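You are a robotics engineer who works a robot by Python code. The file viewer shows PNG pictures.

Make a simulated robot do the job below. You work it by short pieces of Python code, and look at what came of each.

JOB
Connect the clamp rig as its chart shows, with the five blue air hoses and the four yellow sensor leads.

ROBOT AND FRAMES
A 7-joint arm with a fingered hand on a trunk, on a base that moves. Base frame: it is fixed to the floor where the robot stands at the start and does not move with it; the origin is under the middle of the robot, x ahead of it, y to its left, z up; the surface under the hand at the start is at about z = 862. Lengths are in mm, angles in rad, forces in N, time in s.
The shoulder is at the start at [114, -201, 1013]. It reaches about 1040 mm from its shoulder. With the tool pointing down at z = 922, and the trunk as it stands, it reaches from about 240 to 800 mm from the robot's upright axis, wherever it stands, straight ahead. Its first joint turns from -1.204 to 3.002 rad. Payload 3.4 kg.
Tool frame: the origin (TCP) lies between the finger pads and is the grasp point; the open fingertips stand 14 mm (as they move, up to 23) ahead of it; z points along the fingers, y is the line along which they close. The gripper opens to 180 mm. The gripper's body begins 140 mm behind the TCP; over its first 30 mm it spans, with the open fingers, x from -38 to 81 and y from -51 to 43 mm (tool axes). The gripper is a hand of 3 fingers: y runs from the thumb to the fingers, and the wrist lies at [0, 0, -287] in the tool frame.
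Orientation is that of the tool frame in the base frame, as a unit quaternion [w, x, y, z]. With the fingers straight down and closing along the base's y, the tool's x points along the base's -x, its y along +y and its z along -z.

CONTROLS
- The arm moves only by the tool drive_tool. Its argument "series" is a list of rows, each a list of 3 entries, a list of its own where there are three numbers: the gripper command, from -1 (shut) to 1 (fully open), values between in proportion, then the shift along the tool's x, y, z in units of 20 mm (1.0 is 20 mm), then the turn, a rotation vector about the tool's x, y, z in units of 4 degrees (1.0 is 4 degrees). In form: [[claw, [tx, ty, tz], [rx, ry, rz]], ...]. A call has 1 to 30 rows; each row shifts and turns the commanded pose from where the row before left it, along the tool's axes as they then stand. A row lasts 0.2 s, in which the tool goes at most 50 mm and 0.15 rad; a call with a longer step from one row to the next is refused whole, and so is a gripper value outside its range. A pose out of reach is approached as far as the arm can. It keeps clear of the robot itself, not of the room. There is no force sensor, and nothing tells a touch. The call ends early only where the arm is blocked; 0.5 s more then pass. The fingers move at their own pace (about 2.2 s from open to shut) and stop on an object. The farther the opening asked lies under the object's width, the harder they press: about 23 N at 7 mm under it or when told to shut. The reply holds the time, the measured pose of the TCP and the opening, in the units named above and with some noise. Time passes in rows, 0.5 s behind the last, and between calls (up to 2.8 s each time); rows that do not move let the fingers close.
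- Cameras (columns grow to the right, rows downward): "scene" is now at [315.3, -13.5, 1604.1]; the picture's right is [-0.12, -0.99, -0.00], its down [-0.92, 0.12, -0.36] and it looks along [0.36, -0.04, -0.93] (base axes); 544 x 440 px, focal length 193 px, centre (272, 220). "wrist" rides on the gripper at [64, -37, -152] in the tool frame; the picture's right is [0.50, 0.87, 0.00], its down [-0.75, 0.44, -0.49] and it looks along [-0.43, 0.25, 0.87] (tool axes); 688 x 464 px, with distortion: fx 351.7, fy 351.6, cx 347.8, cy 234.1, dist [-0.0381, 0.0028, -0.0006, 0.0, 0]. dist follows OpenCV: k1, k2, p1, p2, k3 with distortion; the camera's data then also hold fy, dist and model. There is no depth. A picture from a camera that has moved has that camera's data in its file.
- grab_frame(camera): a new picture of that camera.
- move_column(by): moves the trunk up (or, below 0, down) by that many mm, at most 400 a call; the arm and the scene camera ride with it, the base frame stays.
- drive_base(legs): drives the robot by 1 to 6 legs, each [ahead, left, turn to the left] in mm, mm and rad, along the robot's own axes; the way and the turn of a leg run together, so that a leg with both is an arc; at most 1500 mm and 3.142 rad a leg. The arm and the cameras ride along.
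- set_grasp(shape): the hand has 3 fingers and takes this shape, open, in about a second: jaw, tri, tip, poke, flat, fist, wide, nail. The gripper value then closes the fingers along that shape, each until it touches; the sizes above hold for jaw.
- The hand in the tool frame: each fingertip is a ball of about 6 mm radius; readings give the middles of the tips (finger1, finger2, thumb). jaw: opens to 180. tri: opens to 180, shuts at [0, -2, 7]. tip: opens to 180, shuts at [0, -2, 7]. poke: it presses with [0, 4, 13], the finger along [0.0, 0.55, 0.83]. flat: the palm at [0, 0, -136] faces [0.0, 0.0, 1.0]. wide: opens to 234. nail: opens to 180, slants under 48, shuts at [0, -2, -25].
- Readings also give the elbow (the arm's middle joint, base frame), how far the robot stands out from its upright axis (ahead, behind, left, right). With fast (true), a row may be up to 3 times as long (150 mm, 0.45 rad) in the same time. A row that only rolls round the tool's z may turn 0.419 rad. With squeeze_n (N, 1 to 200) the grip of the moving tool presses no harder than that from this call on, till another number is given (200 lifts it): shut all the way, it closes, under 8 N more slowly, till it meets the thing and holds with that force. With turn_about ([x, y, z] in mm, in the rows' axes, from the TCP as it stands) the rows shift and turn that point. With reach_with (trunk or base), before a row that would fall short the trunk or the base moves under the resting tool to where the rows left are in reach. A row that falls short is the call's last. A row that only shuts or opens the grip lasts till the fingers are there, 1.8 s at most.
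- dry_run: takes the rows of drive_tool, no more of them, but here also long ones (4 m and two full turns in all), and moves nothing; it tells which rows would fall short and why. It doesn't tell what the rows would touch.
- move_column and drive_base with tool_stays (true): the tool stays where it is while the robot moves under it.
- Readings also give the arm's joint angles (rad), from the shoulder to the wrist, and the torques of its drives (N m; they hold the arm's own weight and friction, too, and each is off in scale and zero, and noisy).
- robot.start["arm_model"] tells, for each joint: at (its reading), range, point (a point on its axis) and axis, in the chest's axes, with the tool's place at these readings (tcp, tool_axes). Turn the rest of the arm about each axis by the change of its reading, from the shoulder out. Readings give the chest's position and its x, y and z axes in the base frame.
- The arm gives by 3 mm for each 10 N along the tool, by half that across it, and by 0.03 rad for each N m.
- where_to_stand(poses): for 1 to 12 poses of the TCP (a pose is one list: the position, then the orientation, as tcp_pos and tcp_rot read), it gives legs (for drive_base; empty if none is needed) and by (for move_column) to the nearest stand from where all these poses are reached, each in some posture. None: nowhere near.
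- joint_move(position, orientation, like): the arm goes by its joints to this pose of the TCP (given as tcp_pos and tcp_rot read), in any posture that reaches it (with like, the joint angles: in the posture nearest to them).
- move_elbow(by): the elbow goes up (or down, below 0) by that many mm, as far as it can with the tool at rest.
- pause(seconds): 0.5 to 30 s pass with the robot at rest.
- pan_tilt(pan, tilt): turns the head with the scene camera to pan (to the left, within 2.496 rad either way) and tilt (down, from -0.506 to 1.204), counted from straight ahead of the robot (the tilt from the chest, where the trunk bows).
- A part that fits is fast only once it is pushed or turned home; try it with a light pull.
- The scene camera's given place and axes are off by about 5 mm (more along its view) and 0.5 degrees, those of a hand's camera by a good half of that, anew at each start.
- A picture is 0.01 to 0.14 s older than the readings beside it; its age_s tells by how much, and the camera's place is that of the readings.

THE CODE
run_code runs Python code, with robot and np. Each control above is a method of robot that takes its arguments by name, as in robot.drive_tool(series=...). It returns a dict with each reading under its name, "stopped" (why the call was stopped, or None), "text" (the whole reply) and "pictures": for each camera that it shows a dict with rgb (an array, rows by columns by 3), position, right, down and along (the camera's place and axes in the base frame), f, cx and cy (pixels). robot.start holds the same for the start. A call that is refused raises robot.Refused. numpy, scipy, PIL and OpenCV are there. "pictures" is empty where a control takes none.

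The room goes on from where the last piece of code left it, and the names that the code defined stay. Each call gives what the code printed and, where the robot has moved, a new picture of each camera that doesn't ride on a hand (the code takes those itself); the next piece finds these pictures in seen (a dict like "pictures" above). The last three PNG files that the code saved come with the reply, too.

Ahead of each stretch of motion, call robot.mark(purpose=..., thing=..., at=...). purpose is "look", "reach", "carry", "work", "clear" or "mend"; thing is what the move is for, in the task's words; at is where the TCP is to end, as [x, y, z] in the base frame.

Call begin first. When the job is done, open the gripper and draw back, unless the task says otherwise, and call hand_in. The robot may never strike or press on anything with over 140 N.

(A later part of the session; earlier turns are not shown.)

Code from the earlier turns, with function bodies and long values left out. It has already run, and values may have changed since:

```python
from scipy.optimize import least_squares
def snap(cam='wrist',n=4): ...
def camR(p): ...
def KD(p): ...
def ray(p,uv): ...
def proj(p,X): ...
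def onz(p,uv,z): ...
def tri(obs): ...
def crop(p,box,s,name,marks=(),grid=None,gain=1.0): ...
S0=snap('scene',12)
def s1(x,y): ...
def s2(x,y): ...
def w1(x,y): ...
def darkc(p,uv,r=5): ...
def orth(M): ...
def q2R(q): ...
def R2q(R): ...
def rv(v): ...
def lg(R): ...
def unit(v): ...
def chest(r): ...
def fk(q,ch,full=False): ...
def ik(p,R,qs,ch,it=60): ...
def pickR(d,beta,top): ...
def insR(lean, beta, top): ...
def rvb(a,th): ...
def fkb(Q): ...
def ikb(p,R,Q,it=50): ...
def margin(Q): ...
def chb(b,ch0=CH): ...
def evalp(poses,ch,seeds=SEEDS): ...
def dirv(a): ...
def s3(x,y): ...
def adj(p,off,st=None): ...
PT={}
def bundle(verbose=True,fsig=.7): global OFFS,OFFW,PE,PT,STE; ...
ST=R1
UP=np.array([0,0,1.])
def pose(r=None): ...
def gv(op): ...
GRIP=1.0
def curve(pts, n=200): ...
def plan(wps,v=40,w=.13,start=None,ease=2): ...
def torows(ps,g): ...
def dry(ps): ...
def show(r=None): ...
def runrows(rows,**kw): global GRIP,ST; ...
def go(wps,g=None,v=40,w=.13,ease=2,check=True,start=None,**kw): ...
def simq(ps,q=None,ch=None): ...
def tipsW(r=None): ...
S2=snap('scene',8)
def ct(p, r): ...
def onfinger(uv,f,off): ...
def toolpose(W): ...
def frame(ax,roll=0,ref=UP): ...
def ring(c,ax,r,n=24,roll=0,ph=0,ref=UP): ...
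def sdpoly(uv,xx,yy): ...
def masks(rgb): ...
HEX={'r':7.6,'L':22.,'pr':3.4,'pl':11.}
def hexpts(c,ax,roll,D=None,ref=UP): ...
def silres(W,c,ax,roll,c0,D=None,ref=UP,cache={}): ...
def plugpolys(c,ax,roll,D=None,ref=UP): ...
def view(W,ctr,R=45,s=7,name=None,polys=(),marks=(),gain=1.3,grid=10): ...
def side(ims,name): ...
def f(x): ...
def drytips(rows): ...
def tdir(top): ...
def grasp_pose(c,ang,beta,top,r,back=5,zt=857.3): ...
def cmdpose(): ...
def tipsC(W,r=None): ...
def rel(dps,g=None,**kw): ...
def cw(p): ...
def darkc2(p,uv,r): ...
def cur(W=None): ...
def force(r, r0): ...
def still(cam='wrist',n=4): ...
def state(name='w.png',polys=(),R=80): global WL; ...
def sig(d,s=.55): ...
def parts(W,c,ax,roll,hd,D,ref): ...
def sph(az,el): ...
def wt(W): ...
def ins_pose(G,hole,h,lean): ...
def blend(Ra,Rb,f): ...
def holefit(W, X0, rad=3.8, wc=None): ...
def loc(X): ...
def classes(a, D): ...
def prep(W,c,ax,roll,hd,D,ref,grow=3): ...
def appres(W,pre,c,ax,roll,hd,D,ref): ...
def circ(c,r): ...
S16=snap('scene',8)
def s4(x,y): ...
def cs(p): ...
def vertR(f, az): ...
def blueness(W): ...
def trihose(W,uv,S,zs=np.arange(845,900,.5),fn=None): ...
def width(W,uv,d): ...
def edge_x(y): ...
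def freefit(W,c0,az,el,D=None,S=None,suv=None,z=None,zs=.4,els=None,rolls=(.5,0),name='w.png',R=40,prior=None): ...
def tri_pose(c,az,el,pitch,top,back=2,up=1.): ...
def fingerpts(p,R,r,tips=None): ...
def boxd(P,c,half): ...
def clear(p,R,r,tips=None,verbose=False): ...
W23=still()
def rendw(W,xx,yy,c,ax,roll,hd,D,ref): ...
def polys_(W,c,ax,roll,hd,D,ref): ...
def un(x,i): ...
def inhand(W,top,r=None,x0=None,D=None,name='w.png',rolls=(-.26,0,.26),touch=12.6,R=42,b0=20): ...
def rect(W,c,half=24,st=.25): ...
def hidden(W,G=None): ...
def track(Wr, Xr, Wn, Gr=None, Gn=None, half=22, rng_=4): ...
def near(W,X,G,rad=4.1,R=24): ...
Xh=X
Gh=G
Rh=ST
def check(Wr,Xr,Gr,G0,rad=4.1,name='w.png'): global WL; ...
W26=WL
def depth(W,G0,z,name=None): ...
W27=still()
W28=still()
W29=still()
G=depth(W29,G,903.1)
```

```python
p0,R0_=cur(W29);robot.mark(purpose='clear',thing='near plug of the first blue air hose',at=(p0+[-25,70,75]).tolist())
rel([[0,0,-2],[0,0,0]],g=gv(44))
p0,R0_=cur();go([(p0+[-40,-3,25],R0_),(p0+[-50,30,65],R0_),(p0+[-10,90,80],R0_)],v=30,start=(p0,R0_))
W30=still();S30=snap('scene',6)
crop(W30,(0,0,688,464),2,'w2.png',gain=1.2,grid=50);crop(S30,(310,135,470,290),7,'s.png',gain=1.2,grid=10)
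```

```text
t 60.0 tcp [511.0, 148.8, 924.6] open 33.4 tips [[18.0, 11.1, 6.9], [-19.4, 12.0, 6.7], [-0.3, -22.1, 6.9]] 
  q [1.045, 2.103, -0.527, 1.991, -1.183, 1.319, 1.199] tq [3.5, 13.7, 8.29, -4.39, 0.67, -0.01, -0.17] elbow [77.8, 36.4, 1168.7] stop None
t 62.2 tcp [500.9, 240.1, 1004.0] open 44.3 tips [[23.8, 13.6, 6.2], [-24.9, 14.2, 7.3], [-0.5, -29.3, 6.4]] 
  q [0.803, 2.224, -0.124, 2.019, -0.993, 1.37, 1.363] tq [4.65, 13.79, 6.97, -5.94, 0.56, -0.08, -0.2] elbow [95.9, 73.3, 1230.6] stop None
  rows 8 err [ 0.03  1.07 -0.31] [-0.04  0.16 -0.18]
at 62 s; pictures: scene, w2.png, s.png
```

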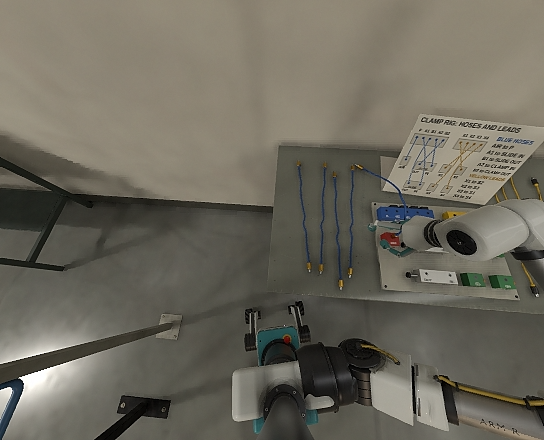

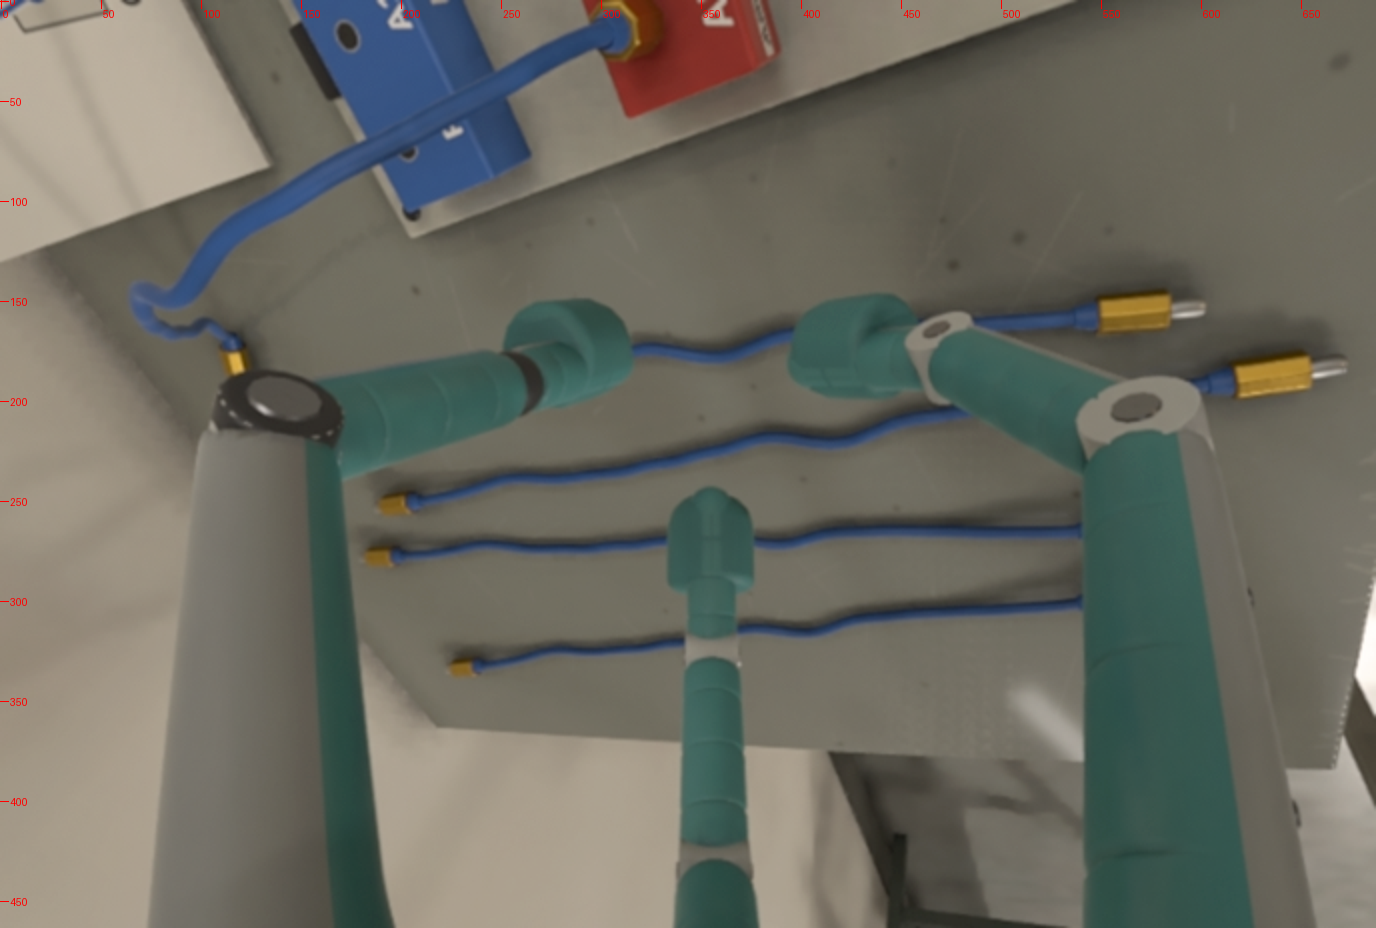

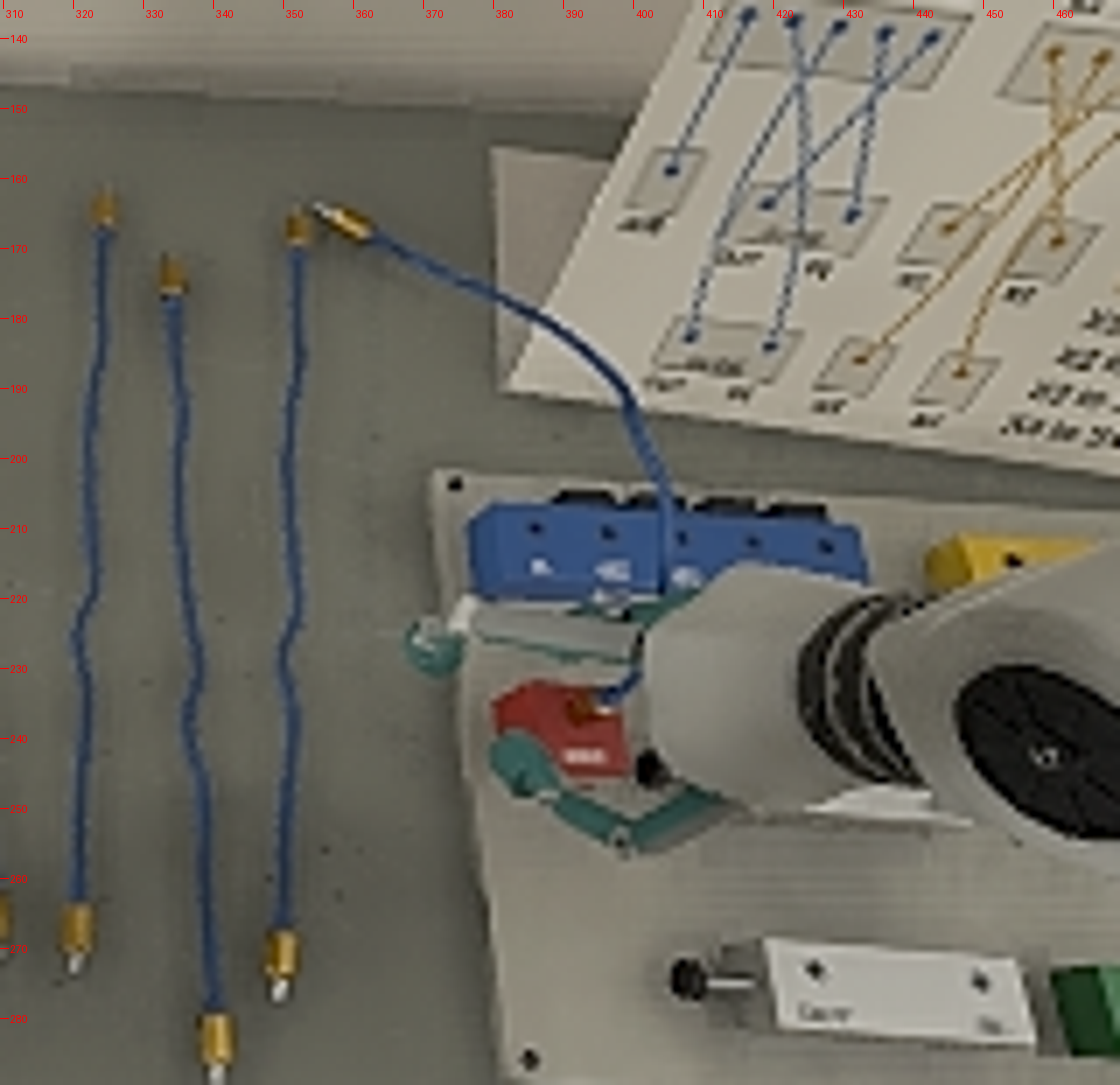

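```python
Sx=cs(S30);Wx=cw(W30)
print('tip',onz(Sx,s4(316,207),855),'rear',tri([(Sx,s4(364,232)),(Wx,(116.5,175))]),'boot',tri([(Sx,s4(378,238)),(Wx,(115,169))]))
for uv in [(104,162),(85,166),(70,150),(85,150),(110,120),(150,92),(200,65),(250,38)]: print(uv,trihose(Wx,uv,Sx,zs=np.arange(860,1120,1.)))
side([view(Wx,(100,165),40,10),view(Sx,(362,168),20,20)],'w.png')
```

```text
tip [880.14 209.44 855.  ] rear (array([857.42, 182.95, 858.01]), [0.12296546625052641, 0.12296546625039133]) boot (array([851.21, 175.86, 859.06]), [0.45643173464955616, 0.45643173464959086])
(104, 162) (array([ 548.53,  169.06, 1060.  ]), np.float64(0.2825385280098001))
(85, 166) (array([ 540.67,  167.65, 1071.  ]), np.float64(0.2754814664200151))
(70, 150) (array([ 541.34,  161.87, 1071.  ]), np.float64(0.26214739391599784))
(85, 150) (array([ 543.18,  163.53, 1066.  ]), np.float64(0.28007885643455394))
(110, 120) (array([ 556.1 ,  157.25, 1042.  ]), np.float64(0.28256253501596323))
(150, 92) (array([575.62, 150.89, 999.  ]), np.float64(0.29421306615907217))
(200, 65) (array([630.36, 138.72, 888.  ]), np.float64(0.333396690713153))
(250, 38) (array([594.85, 138.39, 860.  ]), np.float64(0.062020840897670196))
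at 62 s; pictures: w.png
```

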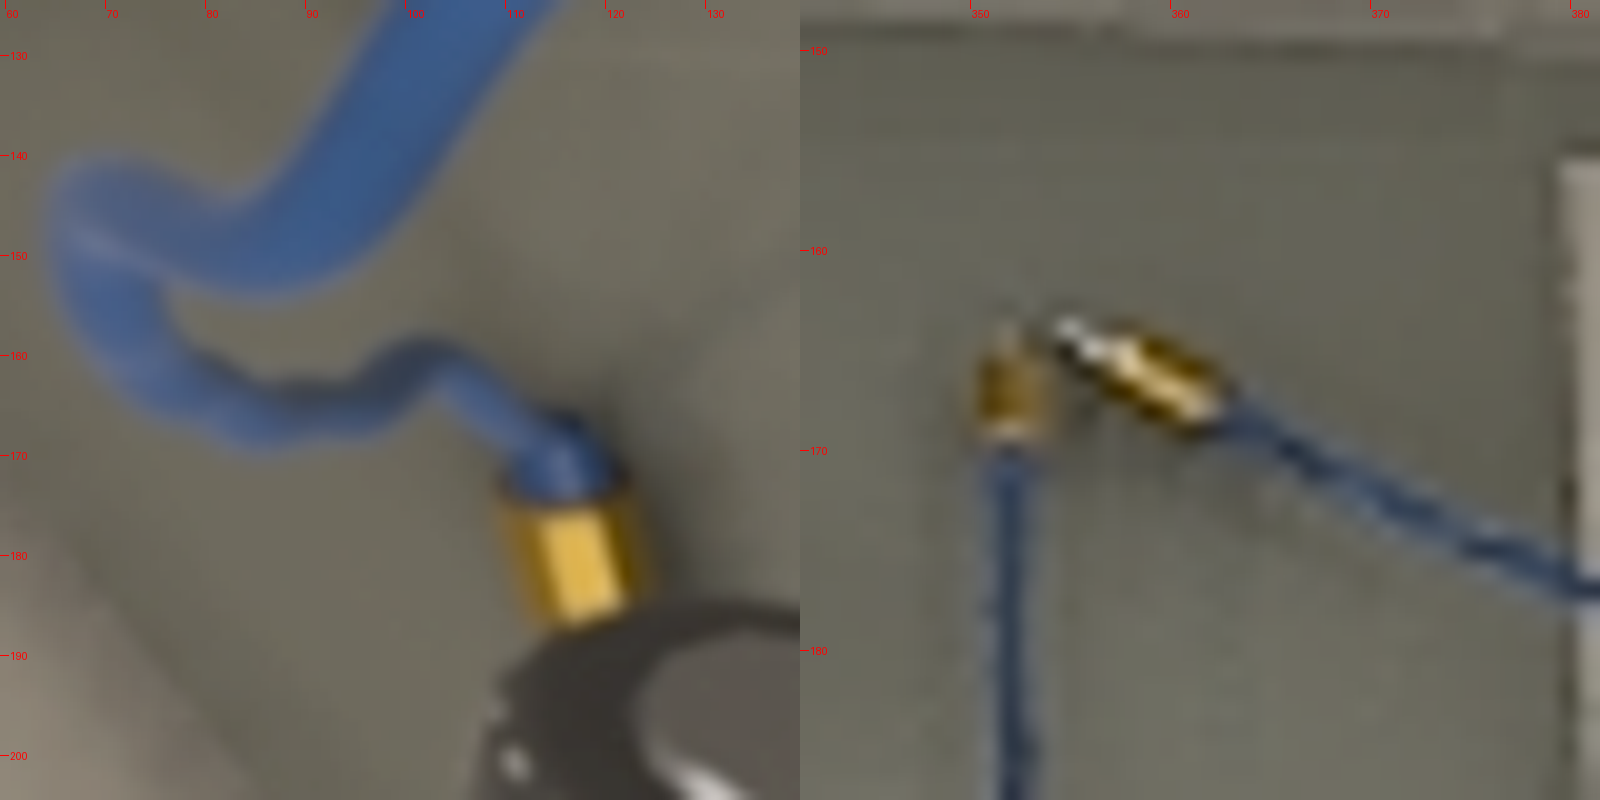

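```python
def s5(x,y): return (215+x/9-.5,115+y/9-.5)
S0c=adj(S0,OFFS)
print('chart top R',tri([(S0c,s5(1198,91)),(cs(S2),(544,128))])[0], 'BL',tri([(S0c,s5(157,731)),(cs(S16),s4(498,391))]))
a=crop(S16,(380,100,544,215),6,'s.png',grid=10)
print('chart TL',tri([(S0c,s5(76,54)),(cs(S16),(421.3,113.7))]))
```

```text
chart top R [ 839.41 -344.39 1085.88] BL (array([740.64, 117.29, 852.23]), [0.8834556729946754, 0.8834556729947427])
chart TL (array([ 879.58,   86.22, 1119.64]), [0.0228747023019338, 0.02287470230208635])
at 62 s; pictures: s.png
```

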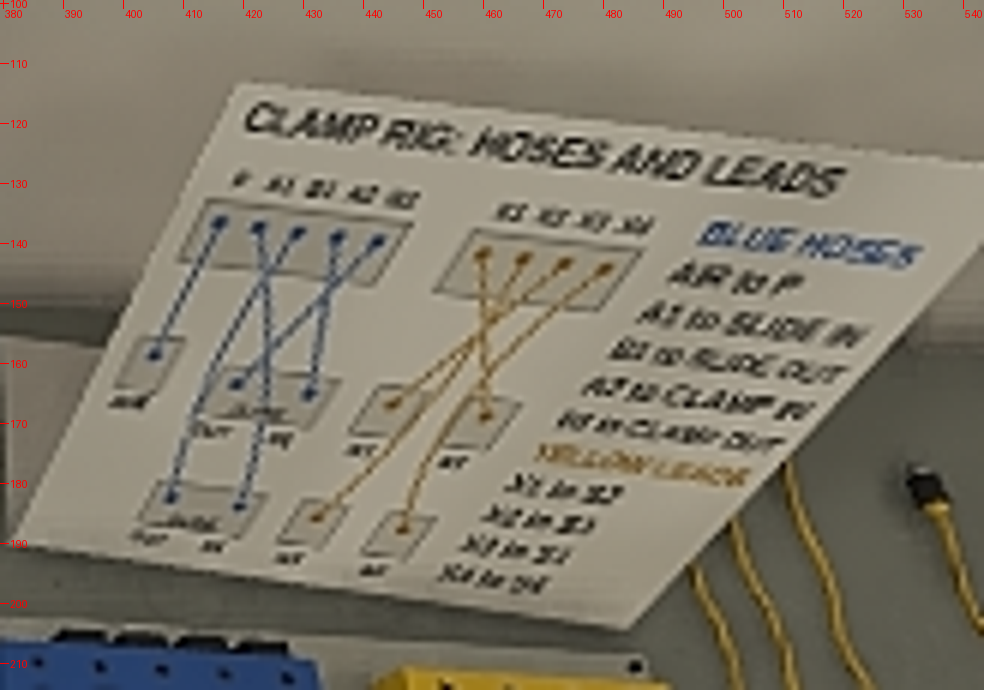

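```python
from scipy.optimize import minimize
def chain(th,Lh,p0):
    n=len(th)-1;l=Lh/n;d=np.c_[np.cos(th),np.sin(th)];P=np.r_[[p0],p0+np.cumsum(d[:-1]*l,0)];return P,d[-1],l
def energy(th,th0,Lh,p0,a,b):
    P,d,l=chain(th,Lh,p0);k=np.diff(np.r_[th0,th]);w=np.r_[2,np.ones(len(k)-2),2]
    return .5*(w*k**2).sum()/l+b*l*((P[1:,1]+P[:-1,1])/2).sum()+a*(P[-1,1]+d[1]*21)
def cant(a,b,Lh=104):
    s=minimize(lambda th:1e3*energy(th,0,Lh,np.zeros(2),a,b),np.zeros(11));P,d,l=chain(s.x,Lh,np.zeros(2));return P[-1]+8*d,np.degrees(s.x[-1])
def arch(a,b,D,z0=84,Lh=424,th=None):
    n=20;p0=np.array([0,z0])
    def con(th):
        P,d,l=chain(th,Lh,p0);t=P[-1]+44*d;return np.array([t[0]-D])
    def ineq(th):
        P,d,l=chain(th,Lh,p0);return np.r_[P[:,1]-3,(P[-1]+44*d)[1]-3.4,(P[-1]+32*d)[1]-7*abs(d[0]),(P[-1]+8*d)[1]-7*abs(d[0])]
    th=np.linspace(1.5,-1.3,n+1) if th is None else th
    s=minimize(lambda th:1e3*energy(th,np.pi/2,Lh,p0,a,b),th,constraints=[{'type':'eq','fun':con},{'type':'ineq','fun':ineq}],method='SLSQP',options={'maxiter':300,'ftol':1e-10})
    return s.x,s.fun/1e3,chain(s.x,Lh,p0)[0]
for ratio in(150,400,1200):
    from scipy.optimize import brentq
    a=brentq(lambda a:cant(a,a/ratio)[0][1]+55,1e-6,1e-3);b=a/ratio;print('plug weight = %d mm of hose'%ratio,a,cant(a,b));th=None;E0=None
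    for D in range(140,421,40):
        th,E,P=arch(a,b,D,th=th);_,E2,_=arch(a,b,D+2,th=th);H=-(E2-E)/2
        print('  D',D,'pitch',round(np.degrees(th[-1])),'apex',round(P[:,1].max()),'H/(plug+100mm hose)',round(H/(a+100*b),2))
```

```text
plug weight = 150 mm of hose 0.00011192308876679431 (array([ 94.33, -55.  ]), np.float64(-44.49622427953279))
  D 140 pitch -164 apex 171 H/(plug+100mm hose) -0.23
  D 180 pitch -142 apex 186 H/(plug+100mm hose) -0.04
  D 220 pitch -113 apex 201 H/(plug+100mm hose) 0.21
  D 260 pitch -87 apex 205 H/(plug+100mm hose) 0.41
  D 300 pitch -58 apex 201 H/(plug+100mm hose) 0.61
  D 340 pitch 0 apex 170 H/(plug+100mm hose) 1.02
  D 380 pitch 6 apex 144 H/(plug+100mm hose) 0.77
  D 420 pitch 0 apex 124 H/(plug+100mm hose) -0.59
plug weight = 400 mm of hose 0.00012661953633927658 (array([ 94.16, -55.  ]), np.float64(-45.245048013213086))
  D 140 pitch -135 apex 207 H/(plug+100mm hose) 0.15
  D 180 pitch -116 apex 214 H/(plug+100mm hose) 0.25
  D 220 pitch -98 apex 215 H/(plug+100mm hose) 0.32
  D 260 pitch -81 apex 210 H/(plug+100mm hose) 0.37
  D 300 pitch -64 apex 200 H/(plug+100mm hose) 0.39
  D 340 pitch -45 apex 185 H/(plug+100mm hose) 0.4
  D 380 pitch -22 apex 162 H/(plug+100mm hose) 0.29
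  D 420 pitch -14 apex 132 H/(plug+100mm hose) -1.07
plug weight = 1200 mm of hose 0.00013369761113849927 (array([ 94.07, -55.  ]), np.float64(-45.60108351481554))
  D 140 pitch -125 apex 217 H/(plug+100mm hose) 0.3
  D 180 pitch -109 apex 220 H/(plug+100mm hose) 0.32
  D 220 pitch -94 apex 217 H/(plug+100mm hose) 0.33
  D 260 pitch -79 apex 211 H/(plug+100mm hose) 0.32
  D 300 pitch -64 apex 200 H/(plug+100mm hose) 0.28
  D 340 pitch -49 apex 184 H/(plug+100mm hose) 0.19
  D 380 pitch -32 apex 163 H/(plug+100mm hose) -0.07
  D 420 pitch -18 apex 132 H/(plug+100mm hose) -1.59
at 62 s; pictures: none, as the robot has not moved
```

```python
CA=np.array([740,117,852.]);CU=unit([876-740,90-117,1120-852]);CW=np.r_[dirv(-101),0];CU=unit(CU-CW*(CU@CW));CN=np.cross(CW,CU);CN*=-np.sign(CN[0])
CB=np.array([929,81,852.]);CT=CA+302*CU;CU2=unit(CT-CB)
def chartd(P):
    out=[]
    for A,U in((CA,CU),(CB,CU2)):
        q=P[:,:3]-A;s=np.clip(q@CW,0,405);t=np.clip(q@U,0,np.linalg.norm(CT-A));out.append(np.linalg.norm(q-s[:,None]*CW-t[:,None]*U,axis=1)-P[:,3]-2)
    return np.min(out)
_clear=clear
def clear(p,R,r,tips=None):
    d=_clear(p,R,r,tips);d.pop('chart',None);P=fingerpts(p,R,r,tips);c=chartd(P)
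    if c<40:d['chart']=round(float(c),1)
    return d
for top in('T','F1'):
    for az,pit in((10,45),(20,45),(30,45),(30,52),(40,52)):
        pg,Rg=grasp_pose([866,193],az,pit,top,19,back=6);sc,Q,el=evalp([(pg,Rg)],chest(ST));print(top,az,pit,clear(pg,Rg,19),sc,Q[0],el[0].round())
    for lean in(45,70,90,120,180,270):
        R=insR(lean,42,top);p=loc(PT['P'])+[0,0,30];sc,Q,el=evalp([(p,R)],chest(ST));print(top,'P lean',lean,clear(p,R,13),sc,Q[0],el[0].round())
```

```text
T 10 45 {'table': 0.2, 'chart': 6.0} [0.58] [-0.48  1.99  0.64  1.38 -1.25  0.64 -0.  ] [ 320.   61. 1114.]
T 20 45 {'table': 0.2, 'chart': -9.7} [0.59] [-0.51  1.98  0.6   1.3  -0.92  0.64 -0.44] [ 320.   59. 1106.]
T 30 45 {'table': 0.2, 'chart': -21.8} [0.56] [-0.55  2.    0.57  1.21 -0.62  0.72 -0.84] [ 329.   64. 1104.]
T 30 52 {'table': 0.2, 'chart': -13.0} [0.48] [-0.59  2.08  0.6   1.11 -0.68  0.86 -0.75] [ 352.   82. 1117.]
T 40 52 {'table': 0.2, 'chart': -14.7} [0.43] [-0.64  2.13  0.56  0.99 -0.46  0.97 -1.06] [ 369.   94. 1115.]
T P lean 45 {'valve': 9.6} [0.02] [-0.5   2.55  0.37  1.05 -1.16  1.94 -0.74] [ 418.  210. 1213.]
T P lean 70 {'valve': 9.6} [0.1] [-0.35  2.46  0.45  1.39 -1.39  1.81 -0.89] [ 379.  182. 1236.]
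T P lean 90 {'valve': 9.6} [0.19] [-0.22  2.37  0.46  1.64 -1.54  1.7  -1.04] [ 339.  150. 1244.]
T P lean 120 {'valve': 9.6} [0.36] [ 0.07  2.21  0.33  1.94 -1.72  1.49 -1.38] [ 261.   95. 1234.]
T P lean 180 {'valve': 9.6} [-0.1] [-0.4   1.35  1.27  1.99 -1.75  1.42 -2.83] [154.   4. 967.]
T P lean 270 {'valve': 9.6} [0.36] [-0.11  2.06 -0.08  1.07 -0.23  1.64  1.14] [ 281.   60. 1160.]
F1 10 45 {'table': 0.2, 'chart': 11.3} [0.58] [-0.5   1.98  0.66  1.38 -1.26  0.65 -2.09] [ 320.   60. 1111.]
F1 20 45 {'table': 0.2, 'chart': -0.5} [0.51] [-0.61  1.94  0.77  1.29 -1.03  0.7  -2.49] [ 320.   55. 1089.]
F1 30 45 {'table': 0.2, 'chart': -11.2} [0.18] [-0.77  1.94  0.94  1.18 -0.86  0.81 -2.82] [ 329.   56. 1070.]
F1 30 52 {'table': 0.2, 'chart': -5.6} [0.24] [-0.75  2.03  0.92  1.08 -0.9   0.94 -2.76] [ 353.   74. 1087.]
F1 40 52 {'table': 0.2, 'chart': -14.7} [0.13] [-0.44  2.44 -0.18  1.17  0.38  0.86  2.69] [ 389.  160. 1201.]
F1 P lean 45 {'valve': 9.6} [0.03] [-0.51  2.52  0.43  1.05 -1.21  1.97 -2.82] [ 419.  203. 1206.]
F1 P lean 70 {'valve': 9.6} [0.02] [-0.37  2.44  0.49  1.39 -1.42  1.84 -2.98] [ 379.  175. 1228.]
F1 P lean 90 {'valve': 9.6} [-0.08] [-0.22  2.36  0.47  1.64 -1.55  1.71 -3.  ] [ 339.  148. 1241.]
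F1 P lean 120 {'valve': 9.6} [0.23] [-0.04  2.06  0.54  1.95 -1.82  1.65  2.78] [ 271.   68. 1186.]
F1 P lean 180 {'valve': 9.6} [0.28] [-0.47  1.36  1.32  1.99 -1.74  1.41  1.36] [152.   3. 972.]
F1 P lean 270 {'valve': 9.6} [0.37] [-0.11  2.06 -0.09  1.07 -0.22  1.64 -0.96] [ 281.   60. 1161.]
at 62 s; pictures: none, as the robot has not moved
```

```python
Rv=vertR('F2',139);pv=np.array([868,192,905.]);p0,R0_=cur(W30)
wps=[(np.array([680,300,1010.]),blend(R0_,Rv,.5)),(np.array([860,235,975.]),Rv),(pv,Rv)]
ps=plan(wps,start=(p0,R0_));ps2=ps+plan([(pv-[0,0,42],Rv)],start=ps[-1])[1:];print(dry(ps2),[clear(p,R,24) for p,R in ps2]);o=simq(ps2);print(o[-1])
```

```text
would fall short: row 11, 12 (row 11: joint 2 at its end (1 is at the shoulder); short by 25.0 mm and 0.07 rad; the last pose is in reach with the trunk moved by -50.0 mm; with reach_with the robot looks for a place from which the rows are in reach)
fingertips at the last pose, as now bent (base frame): [[862.0, 163.0, 856.0], [847.0, 208.0, 856.0], [895.0, 200.0, 856.0]] [{}, {}, {}, {}, {}, {}, {}, {}, {}, {}, {}, {}, {}, {}, {}, {}, {'table': 9.0, 'chart': 39.1}, {'table': -1.5, 'chart': 37.0}]
(array([-1.02,  2.57, -0.62,  0.11,  0.52,  1.7 , -0.72]), np.float64(104.62843983600892), array([ 472.75,  197.64, 1059.2 ]))
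at 62 s; pictures: scene
```

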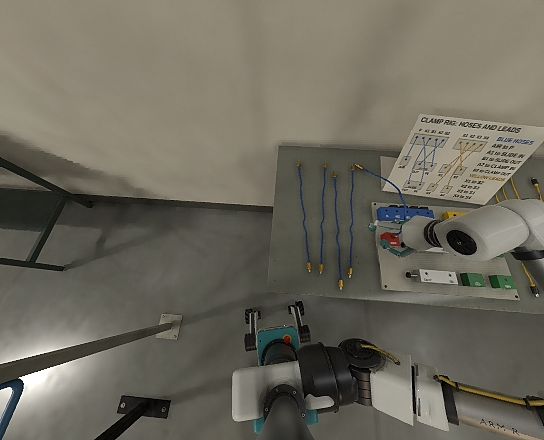

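```python
def tricurve(W,uv,S,curve_uv,zs=np.arange(845,1130,.5)):
    C=np.array(curve_uv,float);t=np.linspace(0,len(C)-1,600);Cd=np.c_[np.interp(t,np.arange(len(C)),C[:,0]),np.interp(t,np.arange(len(C)),C[:,1])]
    X=np.array([onz(W,uv,z) for z in zs if z<W['position'][2]-40]);U=proj(S,X);d=np.linalg.norm(U[:,None]-Cd[None],axis=2).min(1);i=d.argmin();return X[i],round(d[i],2)
cv_=[s4(*a) for a in[(378,238),(430,265),(490,293),(545,322),(590,355),(625,395),(645,450),(664,510),(666,560),(665,590),(640,670),(610,698)]]
for uv in [(112,168),(104,162),(95,166),(85,166),(74,160),(69,148),(85,148),(100,133),(118,112),(150,92),(200,65),(250,38)]: print(uv,tricurve(Wx,uv,Sx,cv_))
for bx in(0,60,100):
  for tilt in(0,10,20):
    R=rv(np.radians(tilt)*np.array([np.sin(np.radians(49)),-np.cos(np.radians(49)),0]))@Rv;ch=chest(ST);sc,Q,el=evalp([(pv-[0,0,40],R),(pv+[-10,40,30],R)],(ch[0]+[bx,0,0],ch[1]));print(bx,tilt,sc,Q[0],clear(pv-[0,0,36],R,24))
```

```text
(112, 168) (array([838.9 , 173.48, 869.  ]), np.float64(0.01))
(104, 162) (array([ 596.45,  168.2 , 1029.  ]), np.float64(0.03))
(95, 166) (array([766.27, 164.49, 929.  ]), np.float64(0.01))
(85, 166) (array([ 620.44,  165.15, 1023.5 ]), np.float64(0.03))
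(74, 160) (array([696.83, 156.06, 981.5 ]), np.float64(0.02))
(69, 148) (array([685.95, 148.78, 985.  ]), np.float64(0.33))
(85, 148) (array([742.8 , 149.04, 940.  ]), np.float64(0.01))
(100, 133) (array([ 610.71,  155.04, 1011.  ]), np.float64(0.03))
(118, 112) (array([ 594.66,  151.26, 1006.5 ]), np.float64(0.07))
(150, 92) (array([ 572.41,  151.32, 1002.  ]), np.float64(0.05))
(200, 65) (array([547.3 , 151.91, 990.  ]), np.float64(0.09))
(250, 38) (array([528.82, 151.21, 969.  ]), np.float64(0.08))
0 0 [-0.34 -0.42] [-0.98  2.57 -0.68  0.17  0.57  1.68 -0.73] {'table': 4.5, 'chart': 38.8}
0 10 [-0.1 -0.1] [-0.92  2.57  0.03  0.24 -0.03  1.56 -0.72] {'table': 1.0, 'chart': 12.0}
0 20 [0.15 0.14] [-0.84  2.41  0.59  0.51 -0.5   1.39 -0.65] {'table': -2.2, 'chart': -8.9}
60 0 [0.11 0.07] [-0.77  2.45  0.7   0.62 -0.92  1.57 -0.45] {'table': 4.5, 'chart': 38.8}
60 10 [0.29 0.2 ] [-0.86  2.26  1.13  0.76 -1.17  1.55 -0.38] {'table': 1.0, 'chart': 12.0}
60 20 [0.36 0.38] [-0.62  2.21  0.63  0.93 -0.74  1.28 -0.48] {'table': -2.2, 'chart': -8.9}
100 0 [0.22 0.17] [-0.63  2.34  0.66  0.9  -0.98  1.51 -0.34] {'table': 4.5, 'chart': 38.8}
100 10 [0.42 0.3 ] [-0.74  2.15  1.02  0.99 -1.16  1.5  -0.29] {'table': 1.0, 'chart': 12.0}
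100 20 [0.47 0.43] [-0.51  2.1   0.63  1.12 -0.86  1.26 -0.39] {'table': -2.2, 'chart': -8.9}
at 62 s; pictures: none, as the robot has not moved
```

```python
def turnvia(Ra,Rb,yaw,f):
    # blend with the yaw (deg, about the vertical) taken the stated way round
    Ry=rv([0,0,np.radians(yaw)]);return rv([0,0,np.radians(yaw)*f])@blend(Ra,Ry.T@Rb,f)
Rp=pickR(dirv(12),58,'F1');pp=np.array([832,178,915.]);p0,R0_=cur(W30)
wps=[(np.array([600,300,1030.]),turnvia(R0_,Rp,187,.3)),(np.array([720,290,1010.]),turnvia(R0_,Rp,187,.7)),(np.array([815,195,975.]),Rp),(pp,Rp)]
ps=plan(wps,start=(p0,R0_),w=.14);ps2=ps+plan([(np.array([843,174,872.]),Rp)],start=ps[-1])[1:];print(len(ps),dry(ps2),[clear(p,R,24) for p,R in ps2][-8:]);o=simq(ps2);print(o[-1])
```

```text
28 every row is in reach
fingertips at the last pose, as now bent (base frame): [[869.0, 178.0, 881.0], [840.0, 148.0, 859.0], [829.0, 196.0, 858.0]] [{}, {}, {'chart': 26.9}, {'chart': 7.3}, {'chart': -0.7}, {'chart': -5.0}, {'table': 13.0, 'chart': -10.9}, {'table': 2.2, 'chart': -9.5}]
(array([-0.57,  2.05,  0.78,  1.2 , -1.16,  0.97, -2.24]), np.float64(2.2737367544323206e-13), array([ 343.01,   76.1 , 1117.26]))
at 62 s; pictures: scene
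```

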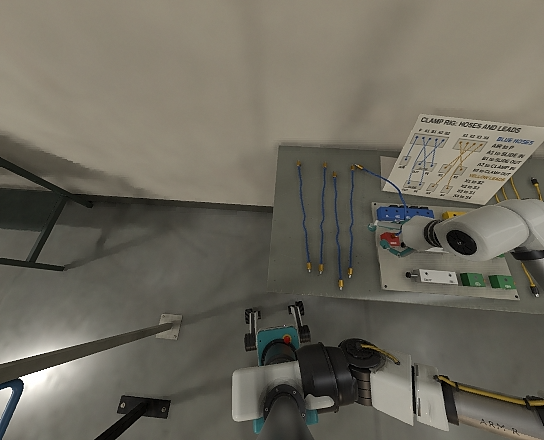

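```python
for az in(5,-5,-15):
    print(az,[(pit,clear(np.array([838,173,876.]),pickR(dirv(az),pit,'F1'),20).get('chart')) for pit in(45,52,58,65,72)])
Rp=pickR(dirv(-10),58,'F1');pp=np.array([832,182,912.])
wps=[(np.array([600,300,1030.]),turnvia(R0_,Rp,165,.3)),(np.array([720,290,1010.]),turnvia(R0_,Rp,165,.7)),(np.array([815,205,975.]),Rp),(pp,Rp)]
ps=plan(wps,start=(p0,R0_),w=.14);ps2=ps+plan([(np.array([840,174,875.]),Rp)],start=ps[-1])[1:];print(len(ps),dry(ps2),[clear(p,R,22) for p,R in ps2][-8:]);o=simq(ps2);print(o[-1])
```

```text
5 [(45, -8.0), (52, -7.0), (58, -6.3), (65, -5.0), (72, -2.5)]
-5 [(45, 5.8), (52, 6.3), (58, 6.5), (65, 6.2), (72, 5.6)]
-15 [(45, 19.4), (52, 19.2), (58, 18.8), (65, 18.0), (72, 16.7)]
26 every row is in reach
fingertips at the last pose, as now bent (base frame): [[866.0, 167.0, 884.0], [827.0, 150.0, 862.0], [835.0, 198.0, 862.0]] [{}, {}, {}, {'chart': 32.9}, {'chart': 26.3}, {'chart': 22.9}, {'table': 15.0, 'chart': 16.0}, {'table': 5.8, 'chart': 12.5}]
(array([-0.51,  2.12,  0.75,  1.29, -1.43,  1.01, -1.63]), np.float64(3.2155493553843715e-13), array([ 351.25,   90.93, 1141.26]))
at 62 s; pictures: scene
```

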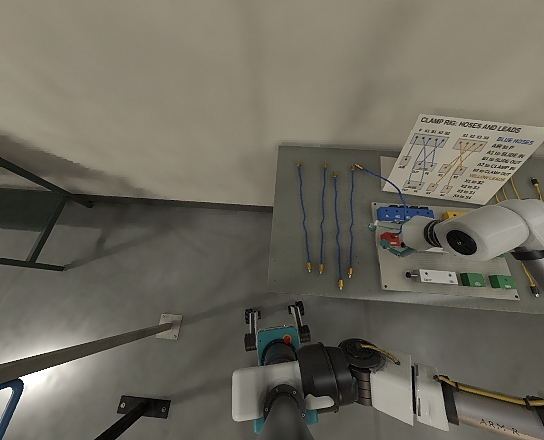

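```python
robot.mark(purpose='reach',thing='far plug of the first blue air hose',at=[840,174,875])
go(wps,g=gv(32),start=(p0,R0_),w=.14)
W31=still();S31=snap('scene',6)
crop(W31,(0,0,688,464),2,'w2.png',gain=1.2,grid=50);crop(S31,(320,135,420,215),10,'s.png',gain=1.2,grid=10)
```

```text
t 67.5 tcp [832.1, 178.6, 913.3] open 30.9 tips [[19.5, 10.7, 7.0], [-19.0, 11.1, 8.3], [0.1, -21.8, 6.8]] 
  q [-0.377, 2.15, 0.653, 1.325, -1.37, 1.045, -1.621] tq [19.0, 13.35, 9.2, -4.09, 0.54, -0.24, -0.05] elbow [337.5, 96.8, 1171.0] stop None
  rows 25 err [ 0.1 -3.4  1.3] [-0.1   0.11 -0.03]
at 68 s; pictures: scene, w2.png, s.png
```

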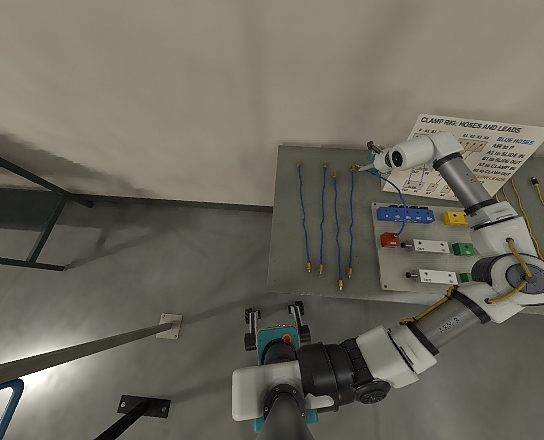

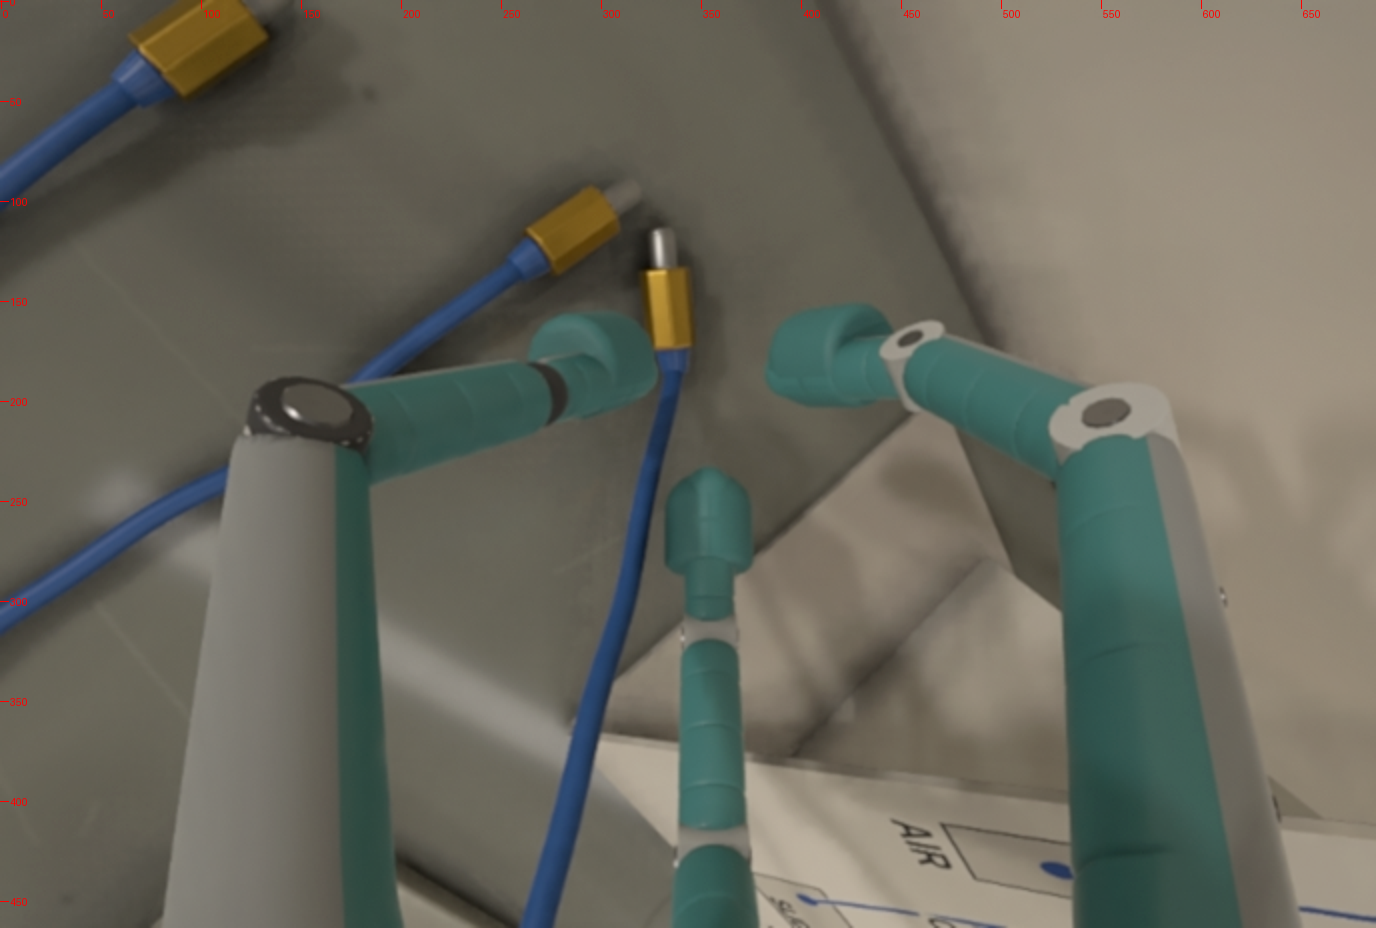

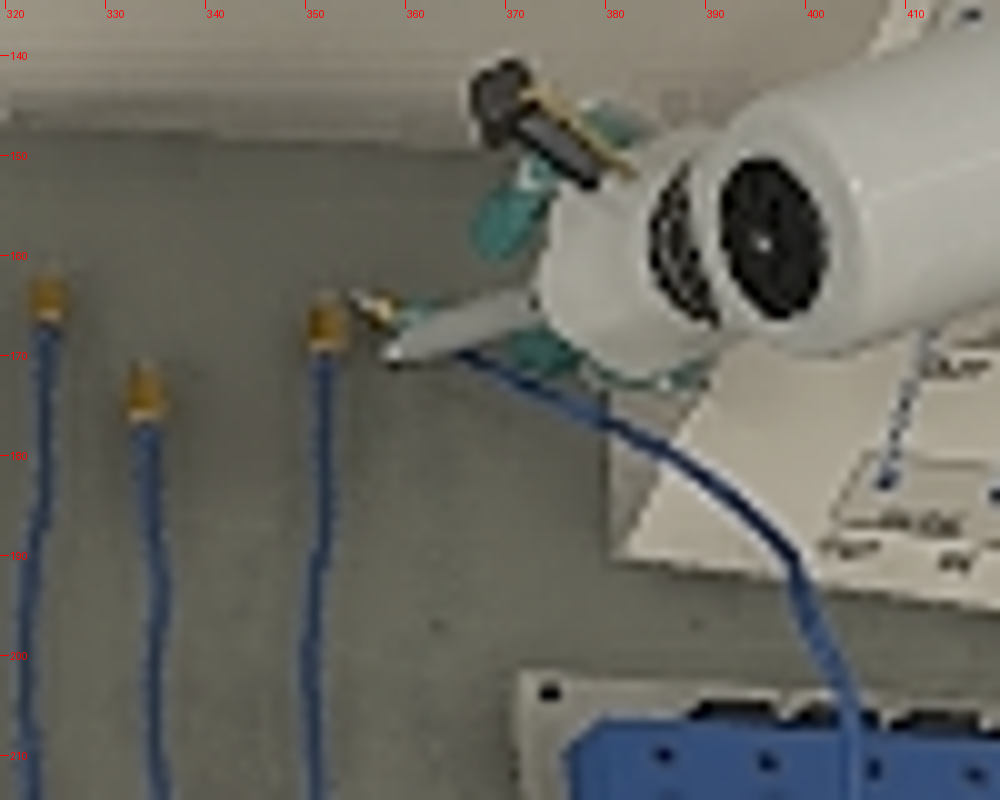

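```python
def freefit(W,c0,az,el,D=None,S=None,suv=None,z=None,zs=.4,els=None,rolls=(0,.39),name='w.png',R=40,prior=None):
    D=D or HEX;Wc=cw(W);c0=np.array(c0,float)
    def un(x):
        ax=sph(x[3],x[4]);u,v=frame(ax,0,UP);return x[:3],ax,x[5],unit(-ax+x[6]*u+x[7]*v),D,UP
    def f(x,pre):
        e=appres(Wc,pre,*un(x));e=e/np.sqrt(1+(e/1.2)**2)**.5;ex=[x[6:8]*1.5]
        if S is not None: ex.append((proj(cs(S),x[:3])-suv)/.15)
        if z is not None: ex.append([(x[2]-z)/zs*4])
        if els is not None: ex.append([(x[4]-el)/els*4])
        if prior is not None: ex.append(prior(x))
        return np.concatenate([e]+ex)
    best=None
    for ro in (rolls if D['n']<=8 else (0,)):
        x=np.r_[c0,az,el,ro,0,0]
        for k in range(3):
            pre=prep(Wc,*un(x));sol=least_squares(f,x,args=(pre,),x_scale=[1,1,1,3,3,.1,.1,.1],max_nfev=12);x=sol.x
        sc=sol.cost/len(sol.fun);print('  fit',x.round(2).tolist(),round(sc,4))
        if best is None or sc<best[0]: best=(sc,x)
    x=best[1];im=view(Wc,x[:3],R,400/R,name,polys=polys_(Wc,*un(x)))
    return dict(x=x,c=x[:3],ax=un(x)[1],az=x[3],el=x[4],im=im,D=D)
Wy=cw(W31)
print('rear',tri([(Wx,(115.7,174)),(Wy,(335.5,173.5))]),'tip',tri([(Sx,s4(316,207)),(Wy,(331,115.5))]))
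cw30=[(115.5,171),(112,167),(108,163),(103.5,160.5),(98,164),(92,166.5),(85,166.5),(78,164),(73,159),(70,152)]
for uv in [(336,185),(333,205),(326,232),(318,275),(308,318),(296,360),(283,410),(269,460)]:
    w,u=width(W31,uv,(-.25,1));X,e=tricurve(Wy,u,Wx,cw30);X2,e2=tricurve(Wy,u,Sx,cv_);print(uv,X,e,X2,e2,'dia',round(w*((X-W31['position'])@W31['along'])/351.7,2))
F=freefit(W31,onz(Wy,(333.5,153),860),50,-8,prior=lambda x:[(x[2]+np.sin(np.radians(x[4]))*12-7.1*np.cos(np.radians(x[4]))-851)*3])
```

```text
rear (array([854.09, 180.64, 860.77]), [0.8309519577739253, 0.8309519577739816]) tip (array([882.31, 205.45, 850.15]), [2.0932105796540363, 2.0932105796542477])
(336, 185) [849.12 175.35 861.5 ] 0.13 [849.26 175.16 861.  ] 0.07 dia 7.78
(333, 205) [837.27 171.08 869.5 ] 0.05 [837.61 170.44 868.  ] 0.05 dia 5.67
(326, 232) [820.73 168.3  880.5 ] 0.14 [820.43 169.23 882.5 ] 0.03 dia 5.34
(318, 275) [798.71 163.63 897.  ] 0.17 [798.63 164.98 899.5 ] 0.05 dia 5.15
(308, 318) [779.95 163.83 917.  ] 0.09 [779.81 162.91 915.5 ] 0.03 dia 5.15
(296, 360) [764.27 163.74 931.  ] 0.15 [764.04 163.06 930.  ] 0.04 dia 5.22
(283, 410) [749.22 162.55 945.  ] 0.02 [748.26 160.62 942.5 ] 0.06 dia 5.31
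(269, 460) [735.65 161.49 955.5 ] 0.05 [735.1  160.63 954.5 ] 0.04 dia 5.1
  fit [862.4, 188.21, 859.66, 48.69, -3.14, -0.05, -0.25, -0.25] 0.043
  fit [862.36, 188.17, 859.57, 47.87, -3.62, 0.39, -0.08, 0.04] 0.0618
at 68 s; pictures: w.png
```

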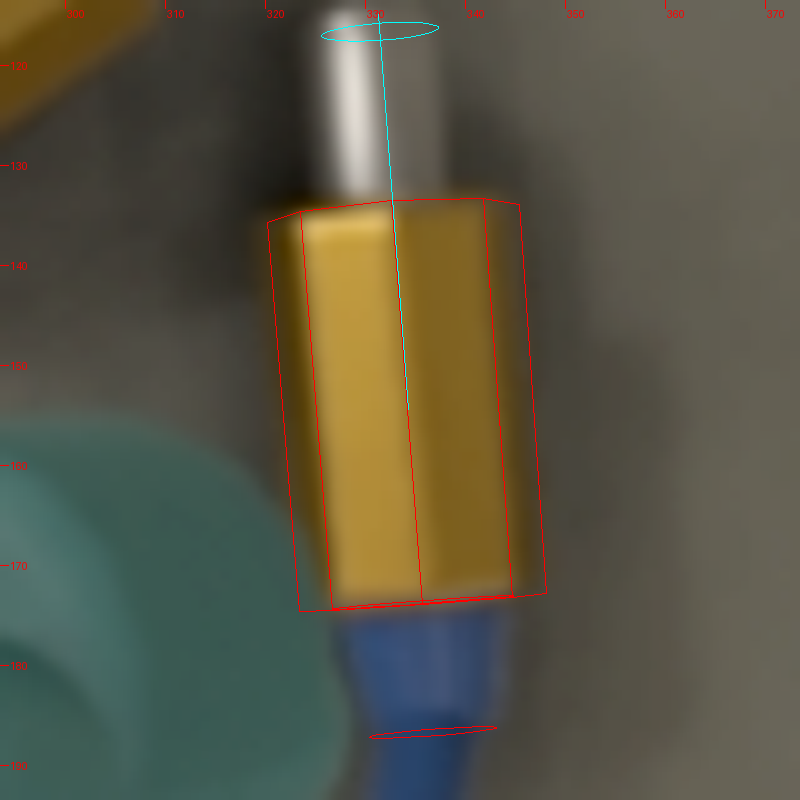

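```python
Rg=pickR(dirv(-3),54,'F1');cg=np.array([840.8,172.0,866.6]);pg=cg-Rg@[0,0,7.3];print(clear(pg,Rg,17))
go([(pg+[0,0,22],Rg),(pg,Rg)],g=gv(23),v=14,start=cur(W31));a=state(None);print(toolpose(WL)[0]-pg);W32=WL
a.save('w.png')
at,Rt=toolpose(W32)
view(cw(W32),(352,200),80,6,'w.png',polys=[np.array([[849.1,175.3,861.4],[837.4,170.8,869],[820.6,168.7,881.5],[798.7,164.3,898]])],marks=[tuple(proj(cw(W32),t)) for t in tipsC(W32)]+[tuple(proj(cw(W32),tipsC(W32).mean(0)))+('yellow',)])
```

```text
{'table': 4.4, 'chart': 3.8}
t 68.9 tcp [835.5, 173.3, 872.4] open 23.2 tips [[14.8, 9.8, 7.3], [-14.7, 9.0, 7.7], [-0.2, -18.6, 7.4]] 
  q [-0.41, 2.051, 0.642, 1.395, -1.412, 0.892, -1.73] tq [17.84, 13.75, 9.17, -3.57, 0.58, -0.31, -0.07] elbow [323.3, 74.0, 1141.2] stop None
  rows 5 err [-1.02  1.08 -0.11] [ 0.26  0.1  -0.19]
tool [835.5  171.58 872.73] tipsW [[854.0, 169.5, 877.2], [832.5, 156.6, 861.6], [833.1, 187.8, 861.2]] radii [17.75 17.24 18.6 ] seps [29.5, 32.1, 31.2]
[-1.02 -0.64  0.22]
at 69 s; pictures: scene, w.png
```

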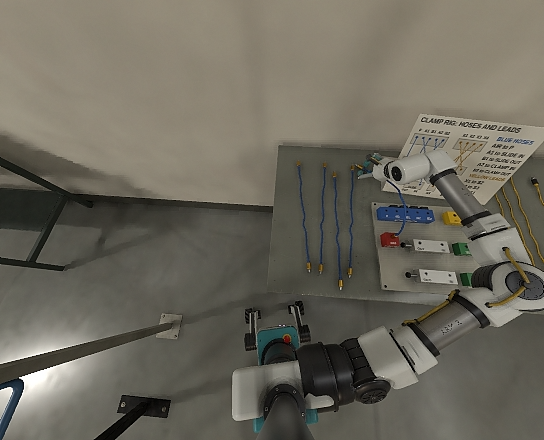

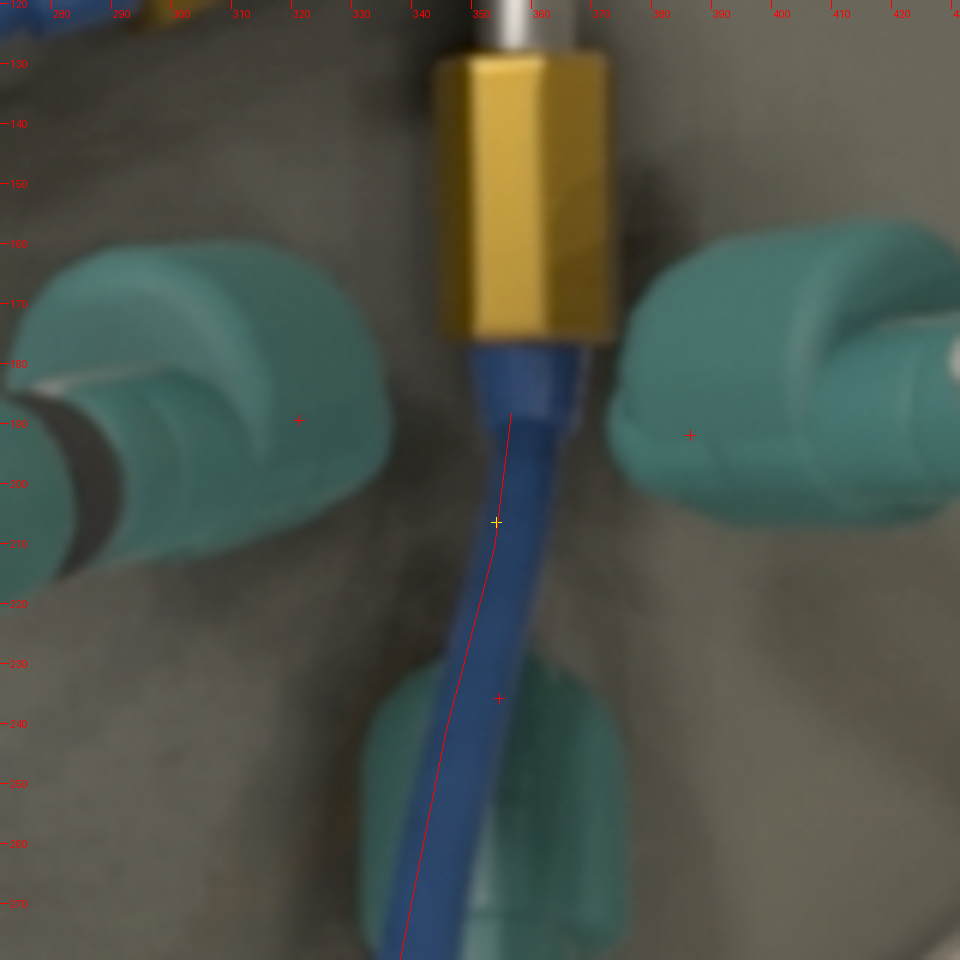

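```python
rel([[1.5,.7,-.5],[0,0,0],[0,0,0]],g=[GRIP,-1,-1],squeeze_n=6);a=state(None)
robot.mark(purpose='carry',thing='far plug of the first blue air hose, into P',at=(loc(PT['P'])+[0,0,45]).tolist())
p0,R0_=cur(WL);R1_=pickR(dirv(0),70,'F1')
go([(p0+[-5,10,35],R0_),(np.array([780,215,965.]),R1_)],v=25,start=(p0,R0_));b=state(None);W33=WL;side([a,b],'w.png')
S33=snap('scene',6);crop(S33,(320,135,440,255),8,'s.png',gain=1.2,grid=10)
```

```text
t 71.0 tcp [836.2, 175.3, 872.5] open 0.1 tips [[7.8, 5.2, 9.1], [-7.9, 5.0, 8.9], [0.4, -6.3, 9.3]] 
  q [-0.415, 2.054, 0.642, 1.391, -1.408, 0.888, -1.73] tq [17.82, 13.84, 9.51, -3.72, 0.62, -0.17, -0.16] elbow [327.1, 75.0, 1142.7] stop None
tool [837.13 174.   871.1 ] tipsW [[850.0, 172.7, 869.2], [838.4, 165.7, 861.3], [840.6, 179.5, 862.0]] radii [9.37 9.35 6.31] seps [15.7, 13.7, 14.0]
t 73.1 tcp [780.0, 216.6, 965.1] open 0.1 tips [[7.5, 4.4, 7.1], [-7.9, 5.0, 8.9], [0.3, -5.3, 9.3]] 
  q [-0.318, 2.215, 0.679, 1.241, -1.152, 1.323, -1.885] tq [19.71, 13.79, 8.61, -4.83, 0.78, 0.0, -0.14] elbow [336.9, 111.6, 1197.2] stop None
  rows 7 err [0.  1.6 0.1] [-0.07  0.08  0.23]
tool [780.94 214.88 966.78] tipsW [[791.5, 214.9, 963.1], [779.9, 206.6, 956.9], [781.9, 219.6, 957.2]] radii [8.7  9.35 5.31] seps [15.5, 12.3, 13.2]
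at 75 s; pictures: scene, w.png, s.png
```

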